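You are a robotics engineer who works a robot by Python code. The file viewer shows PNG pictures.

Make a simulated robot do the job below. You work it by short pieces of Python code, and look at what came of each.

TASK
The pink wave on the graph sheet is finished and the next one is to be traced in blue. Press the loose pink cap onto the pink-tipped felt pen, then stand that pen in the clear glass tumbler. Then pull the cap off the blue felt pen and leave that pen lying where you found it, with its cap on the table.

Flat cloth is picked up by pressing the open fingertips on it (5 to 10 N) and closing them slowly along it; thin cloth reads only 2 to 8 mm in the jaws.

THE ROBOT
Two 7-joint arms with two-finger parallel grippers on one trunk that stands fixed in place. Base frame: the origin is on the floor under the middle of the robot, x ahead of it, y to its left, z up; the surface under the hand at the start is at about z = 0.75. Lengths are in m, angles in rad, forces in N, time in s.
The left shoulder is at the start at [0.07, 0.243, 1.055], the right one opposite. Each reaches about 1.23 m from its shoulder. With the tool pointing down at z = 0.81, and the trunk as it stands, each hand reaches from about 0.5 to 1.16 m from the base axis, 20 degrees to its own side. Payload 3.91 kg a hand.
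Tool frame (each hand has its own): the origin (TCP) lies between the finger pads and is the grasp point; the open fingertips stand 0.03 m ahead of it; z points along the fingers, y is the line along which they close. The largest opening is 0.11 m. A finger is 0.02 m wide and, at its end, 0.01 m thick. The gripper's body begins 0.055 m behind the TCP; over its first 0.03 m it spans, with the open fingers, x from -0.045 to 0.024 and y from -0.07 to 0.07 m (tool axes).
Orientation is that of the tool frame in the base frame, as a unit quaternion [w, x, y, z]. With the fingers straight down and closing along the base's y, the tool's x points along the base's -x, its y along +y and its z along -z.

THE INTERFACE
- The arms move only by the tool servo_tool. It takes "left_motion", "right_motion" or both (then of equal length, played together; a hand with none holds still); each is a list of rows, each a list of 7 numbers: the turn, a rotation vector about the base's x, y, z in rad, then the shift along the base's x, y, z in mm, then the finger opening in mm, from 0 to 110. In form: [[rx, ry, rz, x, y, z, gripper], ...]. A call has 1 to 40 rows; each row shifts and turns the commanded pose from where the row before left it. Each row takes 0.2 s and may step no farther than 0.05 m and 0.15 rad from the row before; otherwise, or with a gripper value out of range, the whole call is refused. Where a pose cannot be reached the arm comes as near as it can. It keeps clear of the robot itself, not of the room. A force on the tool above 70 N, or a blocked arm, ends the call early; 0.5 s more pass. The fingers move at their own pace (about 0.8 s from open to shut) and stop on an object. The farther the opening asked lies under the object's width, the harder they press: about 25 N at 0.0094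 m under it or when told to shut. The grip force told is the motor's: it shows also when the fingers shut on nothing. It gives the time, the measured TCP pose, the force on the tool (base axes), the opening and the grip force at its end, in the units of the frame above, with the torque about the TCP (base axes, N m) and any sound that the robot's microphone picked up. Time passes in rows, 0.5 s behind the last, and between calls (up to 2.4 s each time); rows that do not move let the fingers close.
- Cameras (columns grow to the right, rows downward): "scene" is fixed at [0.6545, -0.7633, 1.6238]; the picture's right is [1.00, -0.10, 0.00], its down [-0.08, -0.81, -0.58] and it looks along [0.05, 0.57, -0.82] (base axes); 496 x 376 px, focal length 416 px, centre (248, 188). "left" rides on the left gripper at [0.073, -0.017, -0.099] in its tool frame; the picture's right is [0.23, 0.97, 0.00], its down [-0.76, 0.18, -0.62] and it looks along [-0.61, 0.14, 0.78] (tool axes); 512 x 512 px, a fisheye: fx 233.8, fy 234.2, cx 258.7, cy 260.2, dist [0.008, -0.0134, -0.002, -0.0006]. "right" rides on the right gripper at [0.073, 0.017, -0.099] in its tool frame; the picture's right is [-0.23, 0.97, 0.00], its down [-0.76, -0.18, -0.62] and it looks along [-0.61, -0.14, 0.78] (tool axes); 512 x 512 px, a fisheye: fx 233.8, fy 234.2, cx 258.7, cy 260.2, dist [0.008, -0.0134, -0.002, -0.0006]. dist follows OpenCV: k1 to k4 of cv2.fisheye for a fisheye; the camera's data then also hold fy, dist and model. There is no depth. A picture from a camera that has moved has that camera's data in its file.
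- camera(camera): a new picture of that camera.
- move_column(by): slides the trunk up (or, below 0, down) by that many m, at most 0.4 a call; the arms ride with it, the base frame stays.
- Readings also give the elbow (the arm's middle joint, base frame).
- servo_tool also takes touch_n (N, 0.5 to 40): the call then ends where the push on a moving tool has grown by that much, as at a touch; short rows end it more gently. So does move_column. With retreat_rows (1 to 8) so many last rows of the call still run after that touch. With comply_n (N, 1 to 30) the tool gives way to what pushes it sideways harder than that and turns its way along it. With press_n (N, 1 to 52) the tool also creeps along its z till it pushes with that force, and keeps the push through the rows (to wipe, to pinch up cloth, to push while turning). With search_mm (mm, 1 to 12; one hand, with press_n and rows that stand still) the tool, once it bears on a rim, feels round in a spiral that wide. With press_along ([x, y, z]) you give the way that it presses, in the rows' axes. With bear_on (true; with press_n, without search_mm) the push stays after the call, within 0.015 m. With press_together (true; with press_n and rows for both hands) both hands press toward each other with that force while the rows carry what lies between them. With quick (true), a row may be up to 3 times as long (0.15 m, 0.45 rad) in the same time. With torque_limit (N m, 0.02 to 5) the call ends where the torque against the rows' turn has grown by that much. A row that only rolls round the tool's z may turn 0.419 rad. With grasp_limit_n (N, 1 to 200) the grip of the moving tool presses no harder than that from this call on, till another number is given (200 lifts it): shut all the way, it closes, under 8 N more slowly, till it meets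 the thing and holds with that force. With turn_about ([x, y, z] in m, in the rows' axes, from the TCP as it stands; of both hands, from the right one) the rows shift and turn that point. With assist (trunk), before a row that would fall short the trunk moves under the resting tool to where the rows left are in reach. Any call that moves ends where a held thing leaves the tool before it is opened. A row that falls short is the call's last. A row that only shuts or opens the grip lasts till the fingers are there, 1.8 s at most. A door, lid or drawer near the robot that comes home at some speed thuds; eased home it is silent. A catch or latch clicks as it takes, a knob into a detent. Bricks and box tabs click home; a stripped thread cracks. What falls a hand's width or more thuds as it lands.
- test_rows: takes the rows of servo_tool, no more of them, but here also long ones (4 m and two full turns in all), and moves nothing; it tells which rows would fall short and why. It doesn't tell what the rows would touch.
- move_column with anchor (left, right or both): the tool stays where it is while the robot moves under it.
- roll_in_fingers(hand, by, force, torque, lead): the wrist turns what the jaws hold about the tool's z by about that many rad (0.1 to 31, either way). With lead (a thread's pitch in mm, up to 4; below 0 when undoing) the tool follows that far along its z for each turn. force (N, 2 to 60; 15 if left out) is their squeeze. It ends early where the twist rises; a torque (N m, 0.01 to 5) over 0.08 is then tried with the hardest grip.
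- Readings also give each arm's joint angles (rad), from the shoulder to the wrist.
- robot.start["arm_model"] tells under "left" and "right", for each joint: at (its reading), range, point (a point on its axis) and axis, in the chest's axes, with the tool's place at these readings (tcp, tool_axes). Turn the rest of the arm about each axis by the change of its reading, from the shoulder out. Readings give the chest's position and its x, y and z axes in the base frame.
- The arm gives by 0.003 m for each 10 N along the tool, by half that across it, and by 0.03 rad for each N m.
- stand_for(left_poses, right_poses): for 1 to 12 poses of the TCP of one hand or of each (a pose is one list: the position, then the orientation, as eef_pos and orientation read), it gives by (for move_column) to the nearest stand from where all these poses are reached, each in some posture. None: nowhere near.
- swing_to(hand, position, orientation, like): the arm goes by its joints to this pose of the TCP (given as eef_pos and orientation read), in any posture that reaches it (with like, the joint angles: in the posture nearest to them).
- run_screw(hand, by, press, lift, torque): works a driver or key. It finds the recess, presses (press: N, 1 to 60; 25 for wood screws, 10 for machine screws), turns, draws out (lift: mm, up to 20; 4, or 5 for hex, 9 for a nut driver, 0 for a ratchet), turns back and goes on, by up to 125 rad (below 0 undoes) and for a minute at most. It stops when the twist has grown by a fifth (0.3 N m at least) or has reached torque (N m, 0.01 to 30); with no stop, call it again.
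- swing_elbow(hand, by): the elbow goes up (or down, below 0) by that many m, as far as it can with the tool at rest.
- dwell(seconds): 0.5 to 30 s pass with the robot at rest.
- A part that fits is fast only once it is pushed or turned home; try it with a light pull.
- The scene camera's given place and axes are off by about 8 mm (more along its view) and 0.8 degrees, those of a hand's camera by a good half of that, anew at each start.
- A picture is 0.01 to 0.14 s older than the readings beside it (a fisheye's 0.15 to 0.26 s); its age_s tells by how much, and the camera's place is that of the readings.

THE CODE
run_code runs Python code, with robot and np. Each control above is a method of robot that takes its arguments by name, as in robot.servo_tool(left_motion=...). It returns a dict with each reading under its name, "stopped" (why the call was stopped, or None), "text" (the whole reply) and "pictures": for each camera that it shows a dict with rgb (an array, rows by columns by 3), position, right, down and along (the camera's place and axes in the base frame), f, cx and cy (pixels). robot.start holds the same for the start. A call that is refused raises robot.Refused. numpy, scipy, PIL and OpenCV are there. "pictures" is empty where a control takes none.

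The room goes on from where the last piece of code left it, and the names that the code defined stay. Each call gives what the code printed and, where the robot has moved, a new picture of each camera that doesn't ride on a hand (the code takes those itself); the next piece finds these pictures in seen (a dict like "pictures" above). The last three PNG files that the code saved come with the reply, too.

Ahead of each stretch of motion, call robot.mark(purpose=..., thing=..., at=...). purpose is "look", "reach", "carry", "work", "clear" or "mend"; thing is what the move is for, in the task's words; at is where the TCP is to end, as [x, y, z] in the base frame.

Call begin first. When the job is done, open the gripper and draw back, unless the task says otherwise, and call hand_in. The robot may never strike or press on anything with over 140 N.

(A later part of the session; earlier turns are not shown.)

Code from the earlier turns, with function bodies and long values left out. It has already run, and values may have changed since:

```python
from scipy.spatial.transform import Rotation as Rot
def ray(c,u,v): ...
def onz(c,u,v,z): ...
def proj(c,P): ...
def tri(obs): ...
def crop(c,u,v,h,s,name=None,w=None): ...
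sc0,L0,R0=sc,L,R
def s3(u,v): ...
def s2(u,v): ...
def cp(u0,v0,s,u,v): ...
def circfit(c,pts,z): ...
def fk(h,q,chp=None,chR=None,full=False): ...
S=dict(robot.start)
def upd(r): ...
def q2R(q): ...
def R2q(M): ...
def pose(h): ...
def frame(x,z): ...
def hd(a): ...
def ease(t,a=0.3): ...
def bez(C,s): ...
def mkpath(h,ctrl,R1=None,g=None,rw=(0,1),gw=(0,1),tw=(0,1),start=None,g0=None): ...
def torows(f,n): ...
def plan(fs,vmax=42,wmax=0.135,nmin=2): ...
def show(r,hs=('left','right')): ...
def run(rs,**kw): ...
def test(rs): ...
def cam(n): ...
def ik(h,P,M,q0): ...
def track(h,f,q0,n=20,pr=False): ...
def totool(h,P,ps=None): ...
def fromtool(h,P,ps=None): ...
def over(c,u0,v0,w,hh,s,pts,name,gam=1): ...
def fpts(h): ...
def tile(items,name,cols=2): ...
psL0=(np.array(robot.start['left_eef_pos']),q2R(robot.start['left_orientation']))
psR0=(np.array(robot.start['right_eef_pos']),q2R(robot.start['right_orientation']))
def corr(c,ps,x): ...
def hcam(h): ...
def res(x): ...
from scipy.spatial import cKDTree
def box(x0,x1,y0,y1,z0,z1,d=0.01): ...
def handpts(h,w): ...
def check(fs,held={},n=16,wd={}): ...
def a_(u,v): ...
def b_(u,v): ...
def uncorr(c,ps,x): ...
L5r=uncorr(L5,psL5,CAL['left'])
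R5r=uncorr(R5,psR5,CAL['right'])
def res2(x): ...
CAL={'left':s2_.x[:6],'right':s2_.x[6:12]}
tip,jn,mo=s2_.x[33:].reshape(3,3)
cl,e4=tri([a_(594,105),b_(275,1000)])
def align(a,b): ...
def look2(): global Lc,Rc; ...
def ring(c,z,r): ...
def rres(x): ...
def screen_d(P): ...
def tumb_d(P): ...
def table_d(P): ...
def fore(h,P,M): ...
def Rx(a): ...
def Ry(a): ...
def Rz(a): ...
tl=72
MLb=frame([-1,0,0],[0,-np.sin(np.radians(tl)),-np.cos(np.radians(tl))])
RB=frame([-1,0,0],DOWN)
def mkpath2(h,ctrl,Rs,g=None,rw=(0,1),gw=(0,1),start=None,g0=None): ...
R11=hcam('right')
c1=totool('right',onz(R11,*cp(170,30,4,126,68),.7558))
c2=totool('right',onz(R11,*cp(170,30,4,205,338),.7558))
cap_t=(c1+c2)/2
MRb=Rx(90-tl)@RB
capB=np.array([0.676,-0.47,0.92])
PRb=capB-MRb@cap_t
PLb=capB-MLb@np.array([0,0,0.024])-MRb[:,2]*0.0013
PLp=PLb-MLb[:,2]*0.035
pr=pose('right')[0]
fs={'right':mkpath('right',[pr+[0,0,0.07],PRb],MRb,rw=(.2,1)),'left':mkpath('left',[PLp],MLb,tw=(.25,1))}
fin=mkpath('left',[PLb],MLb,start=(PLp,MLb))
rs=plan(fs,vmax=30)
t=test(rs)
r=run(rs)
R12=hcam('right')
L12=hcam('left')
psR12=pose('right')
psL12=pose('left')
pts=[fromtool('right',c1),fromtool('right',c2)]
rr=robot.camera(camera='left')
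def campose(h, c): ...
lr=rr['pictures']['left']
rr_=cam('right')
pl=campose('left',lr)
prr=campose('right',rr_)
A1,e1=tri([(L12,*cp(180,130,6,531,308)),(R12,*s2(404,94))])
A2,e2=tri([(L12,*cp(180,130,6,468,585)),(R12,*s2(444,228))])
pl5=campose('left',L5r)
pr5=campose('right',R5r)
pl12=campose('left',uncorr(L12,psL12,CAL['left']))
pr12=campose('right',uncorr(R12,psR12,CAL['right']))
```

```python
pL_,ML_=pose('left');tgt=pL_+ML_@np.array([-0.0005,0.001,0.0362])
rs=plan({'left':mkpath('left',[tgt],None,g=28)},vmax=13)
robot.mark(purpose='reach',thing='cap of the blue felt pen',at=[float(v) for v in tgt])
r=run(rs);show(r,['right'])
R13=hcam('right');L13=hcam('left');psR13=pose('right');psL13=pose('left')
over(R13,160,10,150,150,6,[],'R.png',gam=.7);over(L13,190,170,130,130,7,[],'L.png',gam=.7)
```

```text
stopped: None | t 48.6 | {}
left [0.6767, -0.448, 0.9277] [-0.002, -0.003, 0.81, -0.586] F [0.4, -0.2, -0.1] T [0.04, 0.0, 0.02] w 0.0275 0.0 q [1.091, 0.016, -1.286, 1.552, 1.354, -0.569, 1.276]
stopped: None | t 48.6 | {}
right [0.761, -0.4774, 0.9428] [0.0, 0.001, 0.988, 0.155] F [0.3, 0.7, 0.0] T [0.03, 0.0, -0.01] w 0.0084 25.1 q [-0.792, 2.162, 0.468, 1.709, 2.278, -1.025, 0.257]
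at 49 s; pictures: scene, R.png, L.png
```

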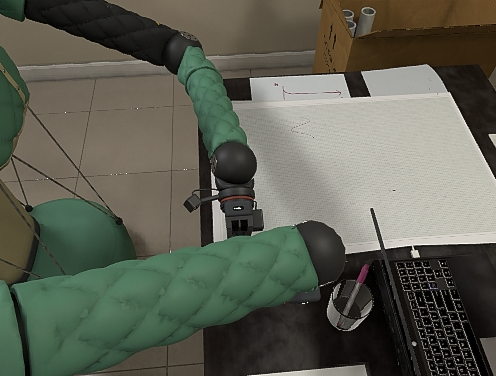

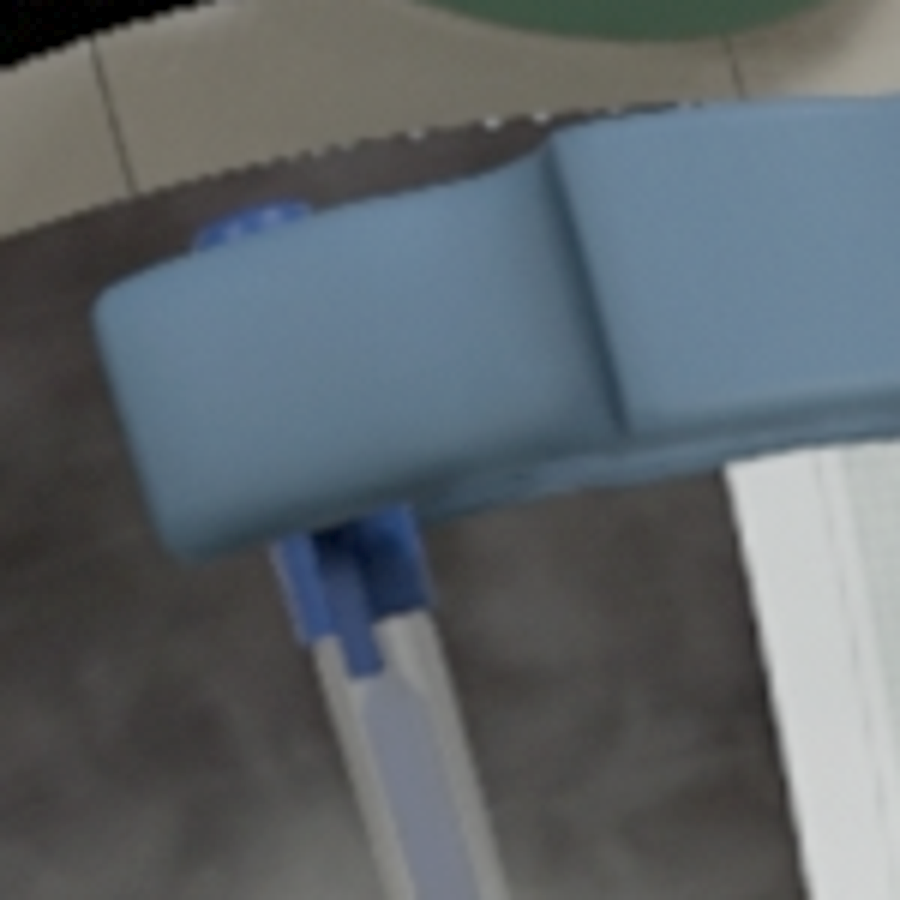

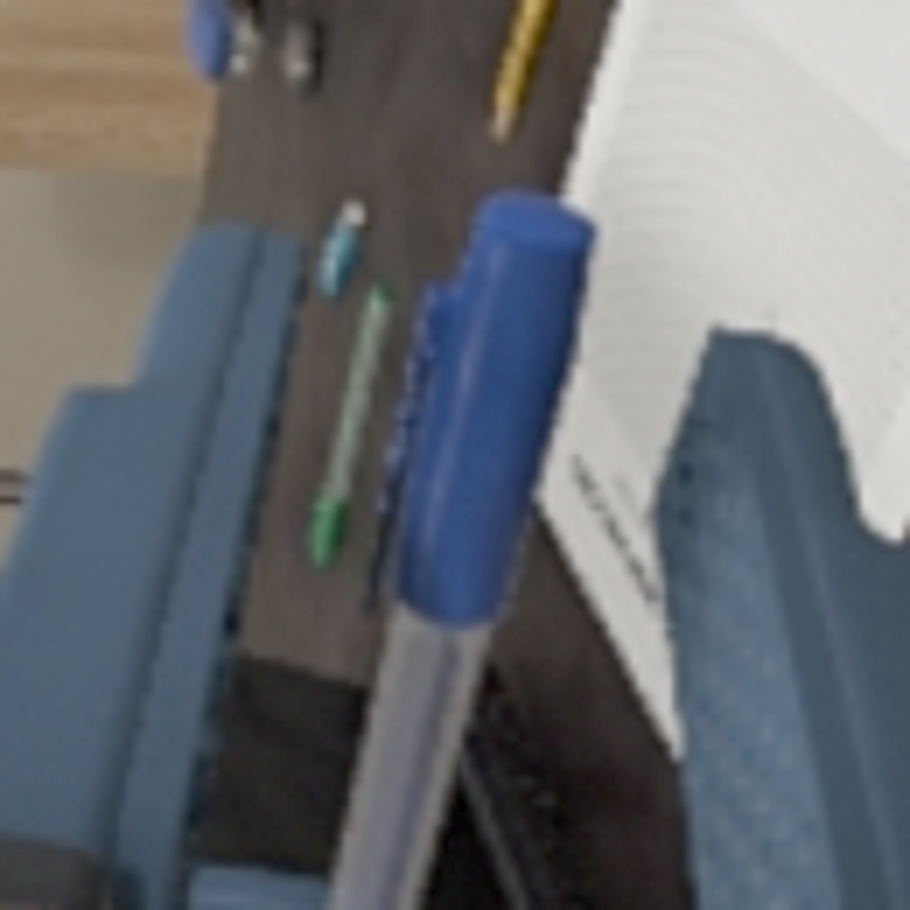

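```python
r=run({'left':[[0,0,0,0,0,0,g] for g in (19,0,0)]});show(r,['right'])
L14=hcam('left');over(L14,190,170,130,130,7,[],'a.png',gam=.7)
assert 0.009<S['left_gripper_width']<0.016
axb=pose('right')[1][:,0]
robot.mark(purpose='work',thing='pull the cap off the blue felt pen',at=[float(v) for v in pose('left')[0]+axb*0.05])
rows=[[0,0,0,*map(float,axb*d),0] for d in (1.5,2,2,2,2,2.5,3,5,8,9,8,5)]
r=run({'left':rows});show(r,['right']);print([l for l in r['text'].split('\n') if 'heard' in l],r['left_elbow'])
R15=hcam('right');L15=hcam('left');psR15=pose('right');psL15=pose('left')
over(R15,130,0,200,280,4,[],'R.png',gam=.7);over(L15,190,170,130,140,7,[],'L.png',gam=.7)
```

```text
stopped: None | t 49.8 | {}
left [0.677, -0.4473, 0.9276] [0.001, -0.002, 0.808, -0.589] F [0.9, -0.4, -0.3] T [0.0, 0.03, 0.03] w 0.012 24.5 q [1.087, 0.016, -1.285, 1.553, 1.353, -0.565, 1.272]
stopped: None | t 49.8 | {}
right [0.7608, -0.4771, 0.9429] [0.0, 0.001, 0.988, 0.155] F [-1.1, 1.1, 0.0] T [0.03, -0.04, 0.03] w 0.0084 25.1 q [-0.791, 2.162, 0.466, 1.71, 2.278, -1.025, 0.257]
stopped: None | t 52.5 | {}
left [0.6274, -0.4469, 0.9279] [0.001, -0.001, 0.808, -0.589] F [-0.5, 1.0, 0.3] T [0.03, 0.02, 0.03] w 0.012 25.5 q [1.061, 0.024, -1.304, 1.658, 1.189, -0.574, 1.438]
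stopped: None | t 52.5 | {}
right [0.761, -0.4772, 0.943] [0.0, 0.001, 0.988, 0.155] F [-0.7, -0.3, 0.0] T [0.01, 0.02, 0.0] w 0.0084 24.9 q [-0.792, 2.164, 0.468, 1.709, 2.278, -1.025, 0.257]
['heard: pop'] [0.5468, 0.2183, 0.8801]
at 53 s; pictures: scene, a.png, R.png, L.png
```

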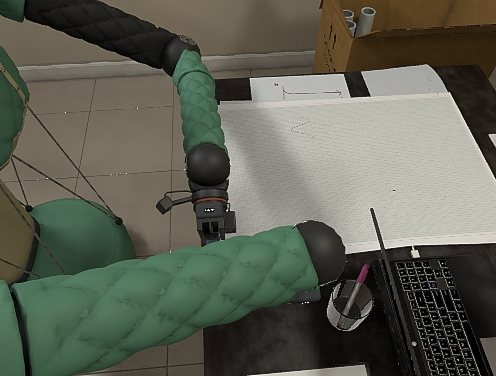

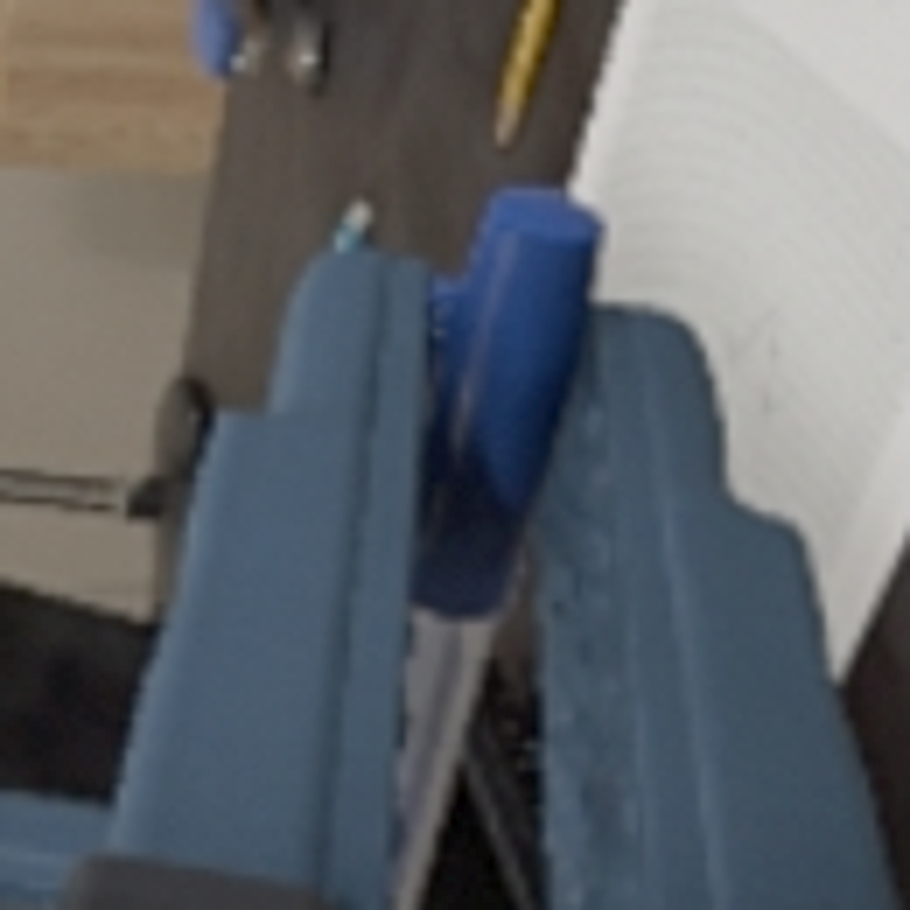

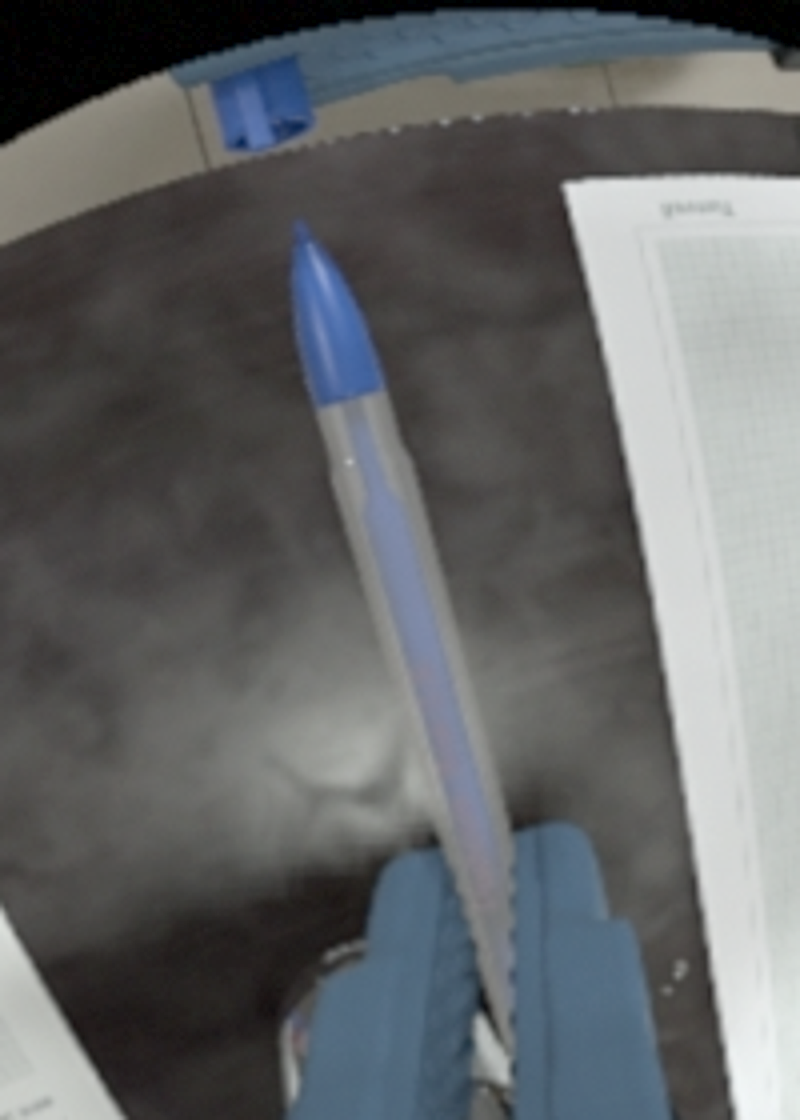

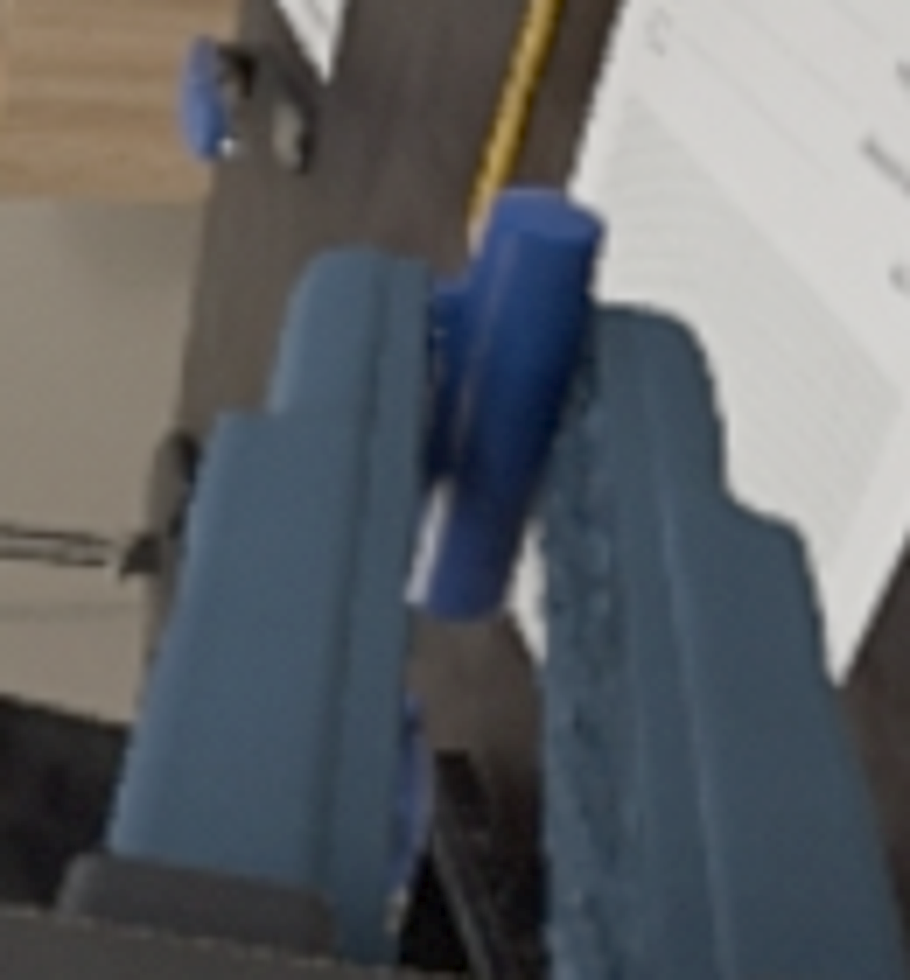

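```python
pr15=campose('right',uncorr(R15,psR15,CAL['right']))
for nm,q in [('tip',(300,220)),('junction',(352,398)),('shoulder',(372,470))]:
    d=pr15[1].T@ray(R15,*cp(130,0,4,*q));o=totool('right',R15['position'],pr15);print(nm,o+d*(0.024-o[2])/d[2])
pr=pose('right')[0];down=np.array([0.762,-0.479,0.786])
fR=mkpath('right',[down+[0,0,0.06],down],RB,rw=(0,.85))
check({'right':fR},{'right':[[.1,0,.025],[-.04,0,.025]]},n=8)
rs=plan({'right':fR},vmax=28);t=test(rs)
assert 'every row is in reach' in t['text']
dmin=min(cKDTree(handpts('left',12)@pose('left')[1].T+pose('left')[0]).query(handpts('right',10)@fR(t_)[1].T+fR(t_)[0])[0].min() for t_ in np.linspace(0,1,20));print(dmin)
```

```text
tip [0.1002 0.0007 0.024 ]
junction [0.075  0.0007 0.024 ]
shoulder [0.0652 0.0006 0.024 ]
 0 | r [ 0.761 -0.477  0.943] zmin 0.908 scr 0.096 tum 0.103 held z 0.919 scr 0.126 | hands 0.048
 1 | r [ 0.761 -0.477  0.937] zmin 0.903 scr 0.096 tum 0.099 held z 0.913 scr 0.128 | hands 0.044
 2 | r [ 0.761 -0.478  0.92 ] zmin 0.885 scr 0.096 tum 0.089 held z 0.895 scr 0.134 | hands 0.038
 3 | r [ 0.761 -0.478  0.893] zmin 0.859 scr 0.095 tum 0.079 held z 0.868 scr 0.143 | hands 0.033
 4 | r [ 0.762 -0.478  0.865] zmin 0.832 scr 0.095 tum 0.077 held z 0.840 scr 0.153 | hands 0.022
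 5 | r [ 0.762 -0.479  0.836] zmin 0.805 scr 0.094 tum 0.064 held z 0.812 scr 0.163 | hands 0.023
 6 | r [ 0.762 -0.479  0.809] zmin 0.778 scr 0.090 tum 0.047 held z 0.784 scr 0.172 | hands 0.023
 7 | r [ 0.762 -0.479  0.792] zmin 0.761 scr 0.091 tum 0.042 held z 0.767 scr 0.178 | hands 0.023
 8 | r [ 0.762 -0.479  0.786] zmin 0.755 scr 0.092 tum 0.041 held z 0.761 scr 0.181 | hands 0.023
every row is in reach
0.02230976822535604
at 53 s; pictures: scene
```

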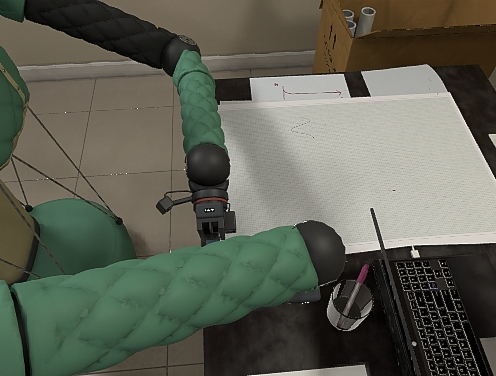

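```python
robot.mark(purpose='carry',thing='blue felt pen back to where it lay',at=[0.762,-0.479,0.781])
r=run(rs)
r=run({'right':[[0,0,0,0,0,-1.2,0]]*8},touch_n=2)
print(r['right_elbow'])
R16=hcam('right');over(R16,130,0,200,280,4,[],'a.png',gam=.7)
```

```text
stopped: None | t 54.8 | {}
right [0.7613, -0.4791, 0.7852] [-0.003, -0.001, 1.0, 0.0] F [-0.5, -0.5, -0.1] T [0.05, 0.02, 0.01] w 0.0084 24.7 q [-0.972, 2.368, 0.321, 1.716, 2.009, -0.778, 0.485]
stopped: stopped in row 6 (right hand): the force on the tool changed by as much as was asked; the commanded pose now lies on the row's line, as far along as the tool got | t 56.5 | {}
right [0.7621, -0.4779, 0.7823] [-0.003, -0.001, 1.0, 0.0] F [-0.5, 0.0, 0.6] T [0.01, -0.03, -0.04] w 0.0084 24.9 q [-0.983, 2.37, 0.323, 1.712, 2.005, -0.771, 0.485]
[0.4212, -0.6079, 1.327]
at 57 s; pictures: scene, a.png
```

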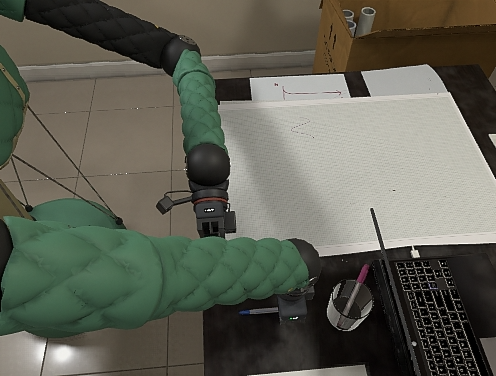

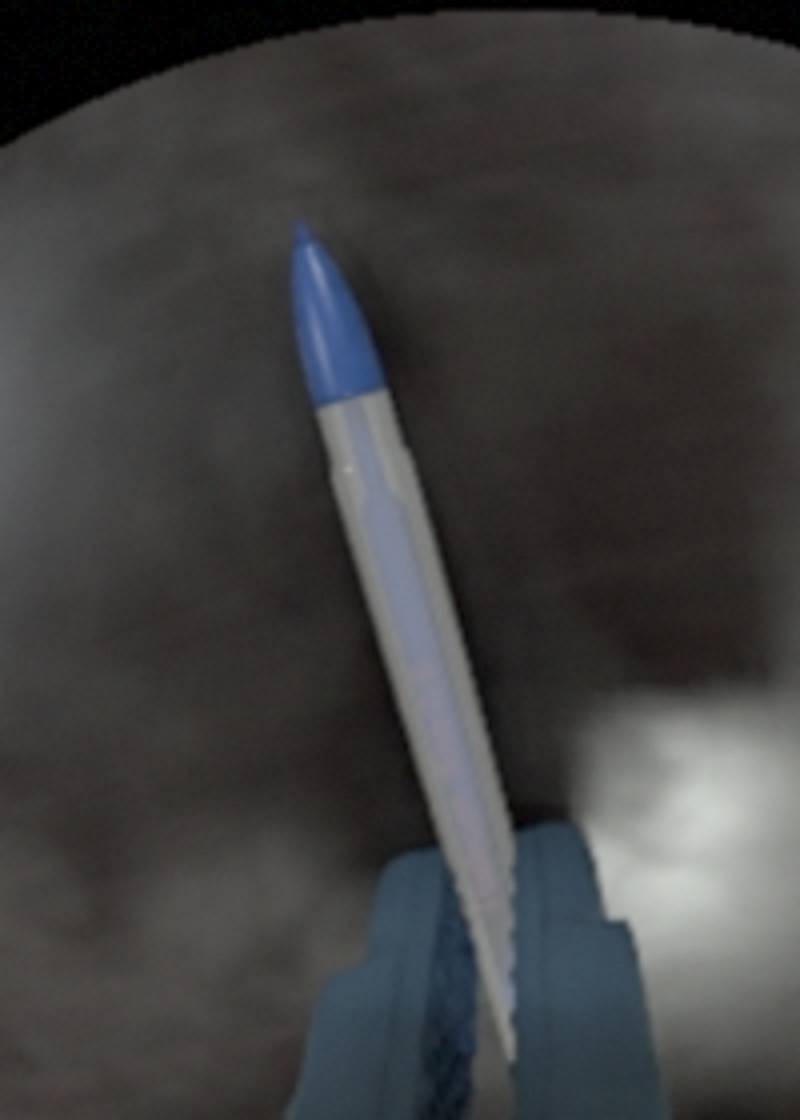

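```python
robot.mark(purpose='clear',thing='blue felt pen',at=[0.72,-0.62,0.95])
r=run({'right':[[0,0,0,0,0,0,g] for g in (6,10,14,14,24,24)]})
R17=hcam('right');over(R17,130,0,200,280,4,[],'a.png',gam=.7)
pr=pose('right')[0];pl=pose('left')[0];capT=np.array([0.665,-0.42,0.787])
fR=mkpath('right',[pr+[0,0,0.11],[0.72,-0.62,0.95]],RB,g=40,gw=(.3,.7),tw=(0,.7))
fL=mkpath('left',[capT+[0,0,0.09],capT],RB,rw=(0,.9),tw=(.22,1))
fs={'left':fL,'right':fR};check(fs,n=14)
print([round(float(fore('left',*fL(t_)[:2])),3) for t_ in np.linspace(0,1,9)])
track('left',fL,S['left_joint angles'])
rs=plan(fs,wmax=0.145);print(len(rs['left']));t=test(rs)
```

```text
stopped: None | t 58.5 | {}
right [0.7623, -0.4779, 0.7821] [-0.003, -0.001, 1.0, -0.002] F [-0.1, 0.0, -0.4] T [0.01, -0.04, 0.0] w 0.0235 0.0 q [-0.983, 2.372, 0.323, 1.71, 2.005, -0.773, 0.487]
 0 | l [ 0.628 -0.447  0.928] zmin 0.878 scr 0.230 tum 0.212 | r [ 0.762 -0.478  0.782] zmin 0.751 scr 0.091 tum 0.041 | hands 0.023
 1 | l [ 0.628 -0.447  0.928] zmin 0.878 scr 0.230 tum 0.212 | r [ 0.762 -0.478  0.788] zmin 0.757 scr 0.090 tum 0.041 | hands 0.023
 2 | l [ 0.628 -0.447  0.928] zmin 0.878 scr 0.230 tum 0.212 | r [ 0.762 -0.48   0.806] zmin 0.775 scr 0.089 tum 0.045 | hands 0.023
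 3 | l [ 0.628 -0.447  0.928] zmin 0.878 scr 0.230 tum 0.212 | r [ 0.76  -0.487  0.834] zmin 0.803 scr 0.094 tum 0.064 | hands 0.020
 4 | l [ 0.629 -0.446  0.926] zmin 0.878 scr 0.228 tum 0.212 | r [ 0.755 -0.503  0.865] zmin 0.834 scr 0.102 tum 0.084 | hands 0.015
 5 | l [ 0.633 -0.443  0.919] zmin 0.878 scr 0.224 tum 0.212 | r [ 0.748 -0.525  0.891] zmin 0.860 scr 0.108 tum 0.092 | hands 0.040
 6 | l [ 0.64  -0.438  0.907] zmin 0.876 scr 0.217 tum 0.205 | r [ 0.741 -0.551  0.913] zmin 0.882 scr 0.116 tum 0.107 | hands 0.053
 7 | l [ 0.648 -0.432  0.89 ] zmin 0.857 scr 0.209 tum 0.196 | r [ 0.732 -0.579  0.931] zmin 0.900 scr 0.126 tum 0.128 | hands 0.071
 8 | l [ 0.654 -0.428  0.872] zmin 0.837 scr 0.203 tum 0.188 | r [ 0.725 -0.603  0.943] zmin 0.912 scr 0.136 tum 0.147 | hands 0.090
 9 | l [ 0.659 -0.424  0.853] zmin 0.818 scr 0.198 tum 0.173 | r [ 0.721 -0.617  0.949] zmin 0.918 scr 0.141 tum 0.159 | hands 0.105
10 | l [ 0.662 -0.422  0.834] zmin 0.799 scr 0.191 tum 0.156 | r [ 0.72 -0.62  0.95] zmin 0.919 scr 0.142 tum 0.161 | hands 0.098
11 | l [ 0.664 -0.421  0.814] zmin 0.782 scr 0.188 tum 0.144 | r [ 0.72 -0.62  0.95] zmin 0.919 scr 0.142 tum 0.161 | hands 0.087
12 | l [ 0.665 -0.42   0.799] zmin 0.768 scr 0.188 tum 0.139 | r [ 0.72 -0.62  0.95] zmin 0.919 scr 0.142 tum 0.161 | hands 0.084
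13 | l [ 0.665 -0.42   0.79 ] zmin 0.759 scr 0.188 tum 0.138 | r [ 0.72 -0.62  0.95] zmin 0.919 scr 0.142 tum 0.161 | hands 0.081
14 | l [ 0.665 -0.42   0.787] zmin 0.756 scr 0.188 tum 0.137 | r [ 0.72 -0.62  0.95] zmin 0.919 scr 0.142 tum 0.161 | hands 0.082
[0.112, 0.112, 0.112, 0.113, 0.116, 0.126, 0.141, 0.146, 0.144]
left [ 1.38 -0.26 -1.66  1.19  1.41 -1.47  1.46] err 0.0 elbow [0.57 0.07 1.03] wrist [ 0.66 -0.42  0.98]
18
every row is in reach
at 59 s; pictures: scene, a.png
```

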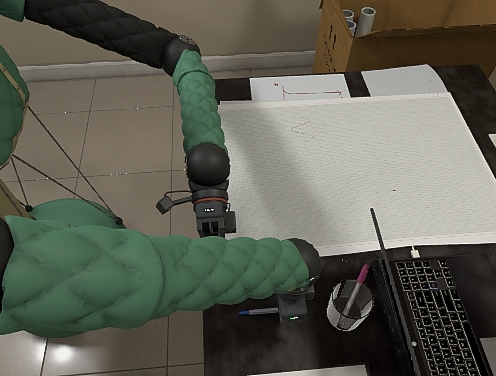

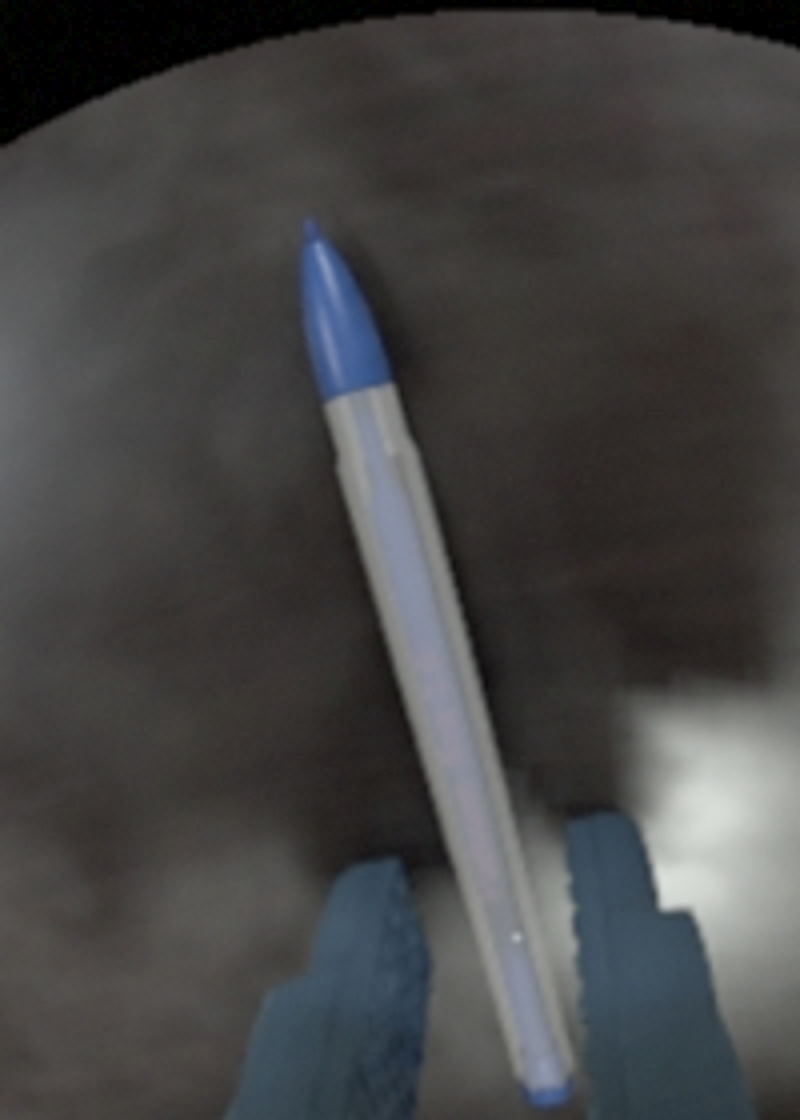

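```python
fR=mkpath('right',[pr+[0.004,0,0.08],[0.72,-0.63,0.95]],RB,g=40,gw=(.3,.7),tw=(0,.65))
fL=mkpath('left',[capT+[-0.008,0,0.09],capT],RB,rw=(0,.92),tw=(.27,1))
print(min(cKDTree(handpts('left',12)@fL(t_)[1].T+fL(t_)[0]).query(handpts('right',30)@fR(t_)[1].T+fR(t_)[0])[0].min() for t_ in np.linspace(0,1,30)))
rs=plan({'left':fL,'right':fR},wmax=0.145);t=test(rs)
assert 'every row is in reach' in t['text']
robot.mark(purpose='carry',thing='blue cap to the table (right hand draws back from the blue pen)',at=[0.665,-0.42,0.781])
r=run(rs);print(r['left_elbow'])
assert r['stopped'] is None
r=run({'left':[[0,0,0,0,0,-1.2,0]]*9},touch_n=2)
L18=hcam('left');over(L18,0,0,512,512,2,[],'L.png',gam=.8)
```

```text
0.017295675493690738
every row is in reach
stopped: None | t 62.6 | {}
left [0.6647, -0.421, 0.7854] [0.001, -0.001, 1.0, 0.001] F [0.0, -0.4, 0.1] T [0.02, -0.02, 0.01] w 0.0119 25.3 q [1.381, -0.241, -1.653, 1.23, 1.398, -1.468, 1.489]
right [0.7208, -0.6306, 0.947] [0.001, -0.002, 1.0, 0.0] F [-0.6, -0.1, 0.1] T [0.01, 0.0, 0.04] w 0.0405 0.1 q [-0.586, 2.128, 0.201, 1.696, 2.011, -1.087, 0.239]
[0.5742, 0.0779, 1.0378]
stopped: stopped in row 7 (left hand): the force on the tool changed by as much as was asked; the commanded pose now lies on the row's line, as far along as the tool got | t 64.6 | {}
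left [0.6635, -0.4207, 0.7803] [0.001, -0.001, 1.0, 0.0] F [0.3, -0.2, 0.5] T [0.0, 0.0, 0.0] w 0.0119 25.6 q [1.374, -0.243, -1.656, 1.225, 1.391, -1.463, 1.487]
at 65 s; pictures: scene, L.png
```

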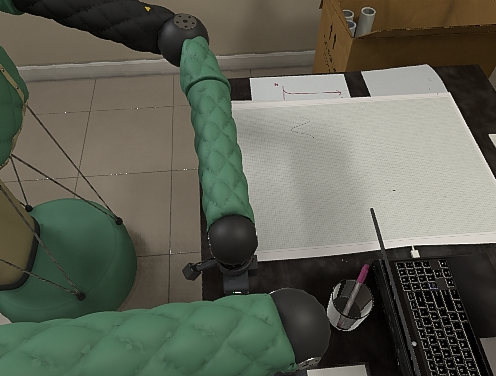

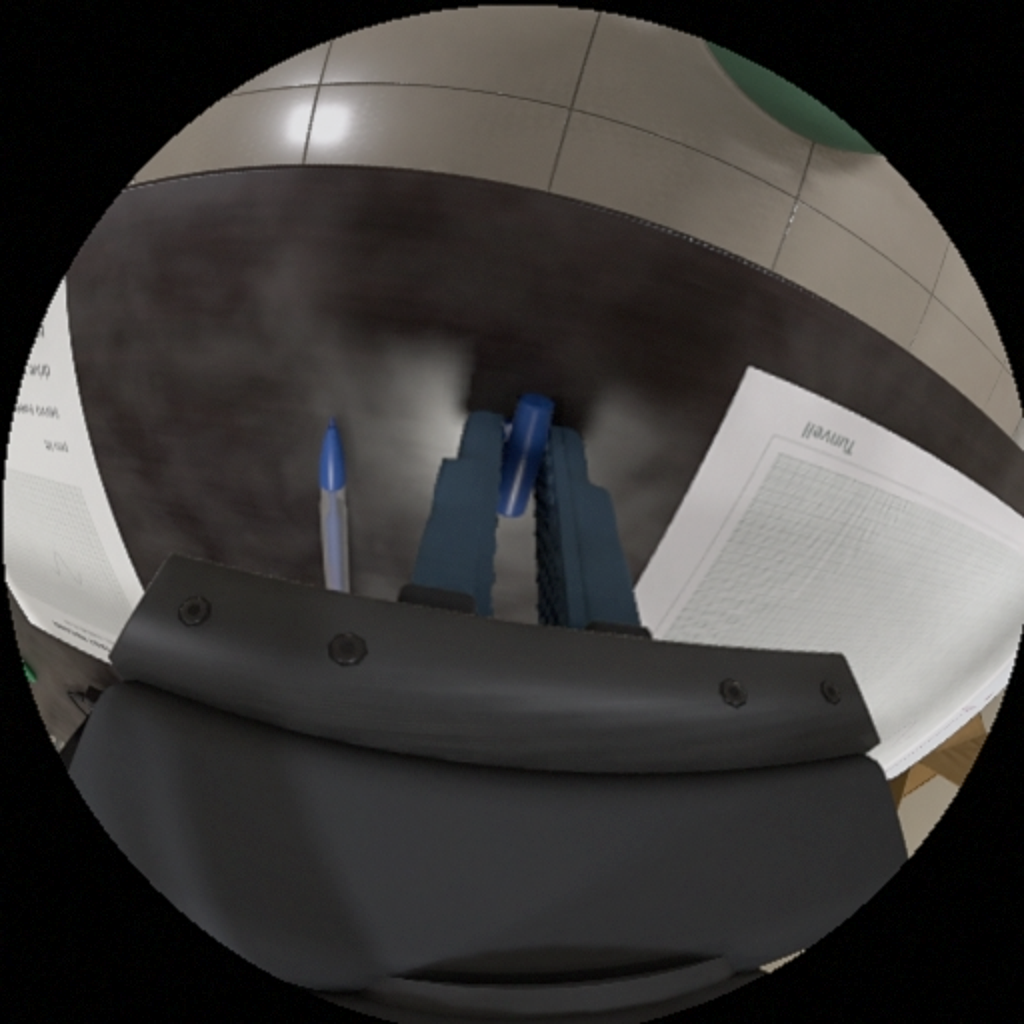

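```python
pl=pose('left')[0];fin=np.array([0.66,-0.33,0.94])
rs=plan({'left':mkpath('left',[pl+[0,0,0.10],fin],RB,g=40,g0=28.,gw=(.35,.8))},vmax=32)
rows=[[0,0,0,0,0,0,g] for g in (9,14,18,28,28)]
t=test({'left':rows+rs['left']});assert 'every row is in reach' in t['text']
robot.mark(purpose='clear',thing='blue cap',at=[float(v) for v in fin])
r=run({'left':rows})
assert S['left_gripper_width']>0.022
r=run(rs);print(r['left_elbow'],[l for l in r['text'].split('\n') if 'heard' in l])
L19=hcam('left');R19=hcam('right');s19=cam('scene')
old=[[0.6573,-0.4798,0.7555],[0.8023,-0.4799,0.7555]]
over(L19,0,0,512,512,2,old,'L.png',gam=.8);over(R19,0,0,512,512,2,old,'R.png',gam=.8);over(s19,200,200,220,176,5,[],'a.png',gam=.8)
```

```text
every row is in reach
stopped: None | t 66.2 | {}
left [0.6634, -0.4206, 0.7803] [-0.001, 0.0, 1.0, 0.001] F [-0.6, -0.8, 0.2] T [-0.01, 0.02, -0.05] w 0.0283 0.1 q [1.374, -0.244, -1.655, 1.222, 1.395, -1.468, 1.484]
stopped: None | t 68.3 | {}
left [0.6607, -0.3311, 0.94] [0.001, -0.001, 1.0, -0.002] F [-0.4, -0.5, -1.0] T [0.0, -0.02, -0.01] w 0.0397 0.1 q [1.518, -0.058, -1.513, 1.504, 1.503, -1.621, 1.56]
[0.6065, 0.1725, 1.1129] []
at 68 s; pictures: scene, L.png, R.png, a.png
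```

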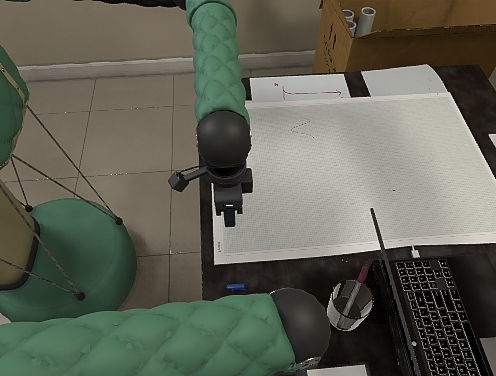

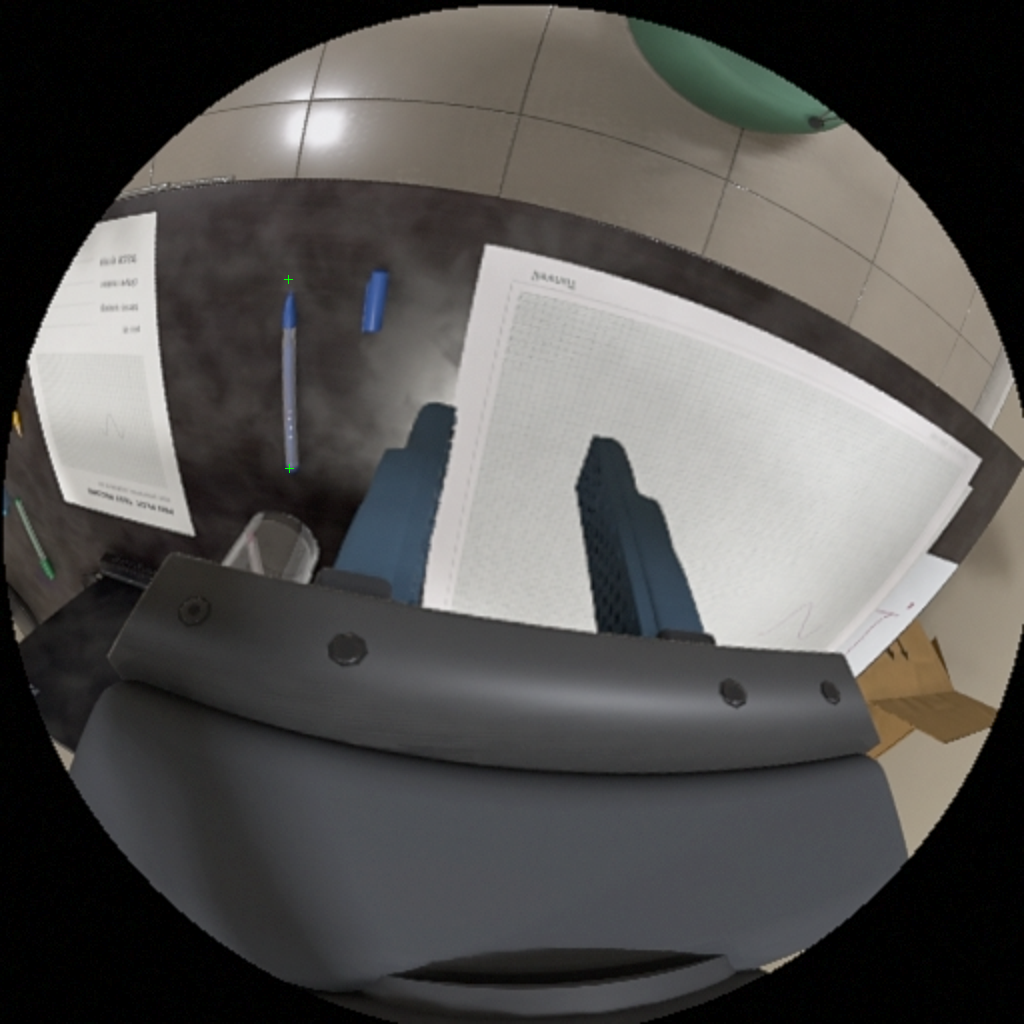

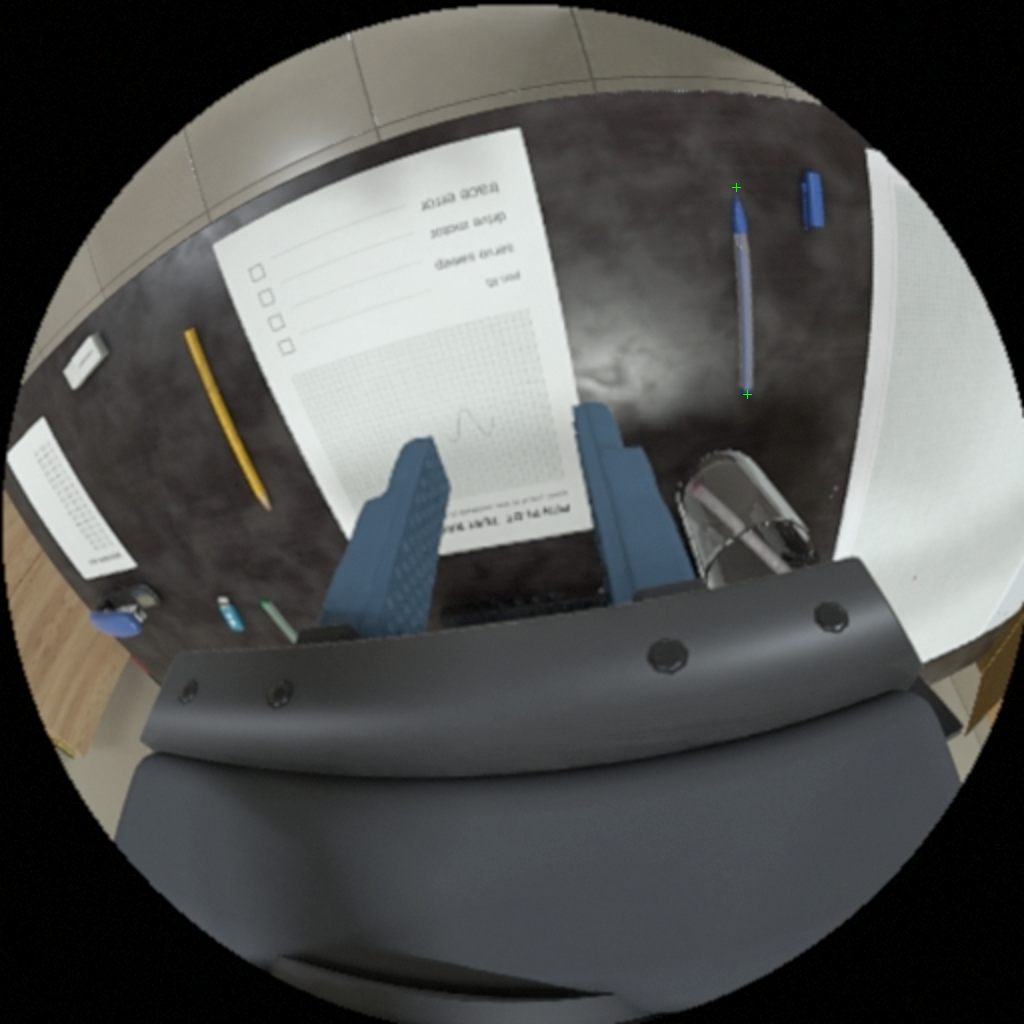

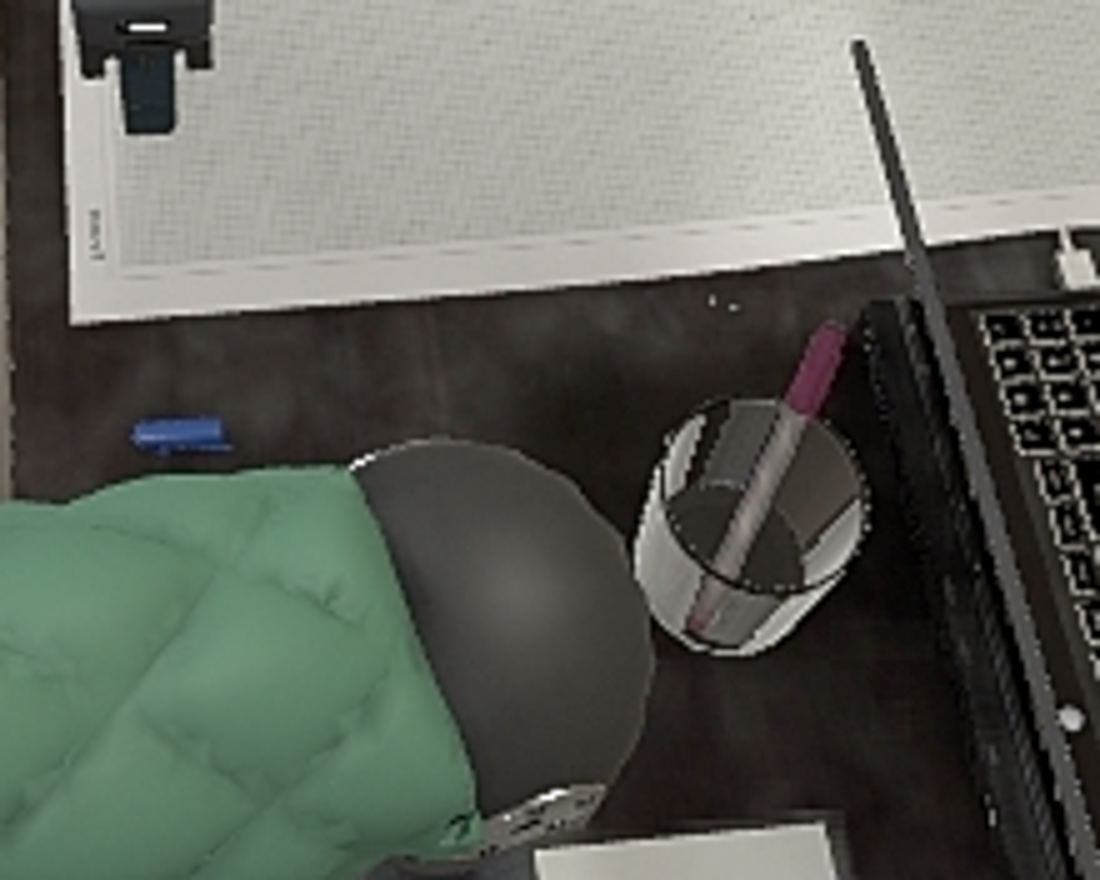

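Request:
hand_in()

```text
Handed in.
```

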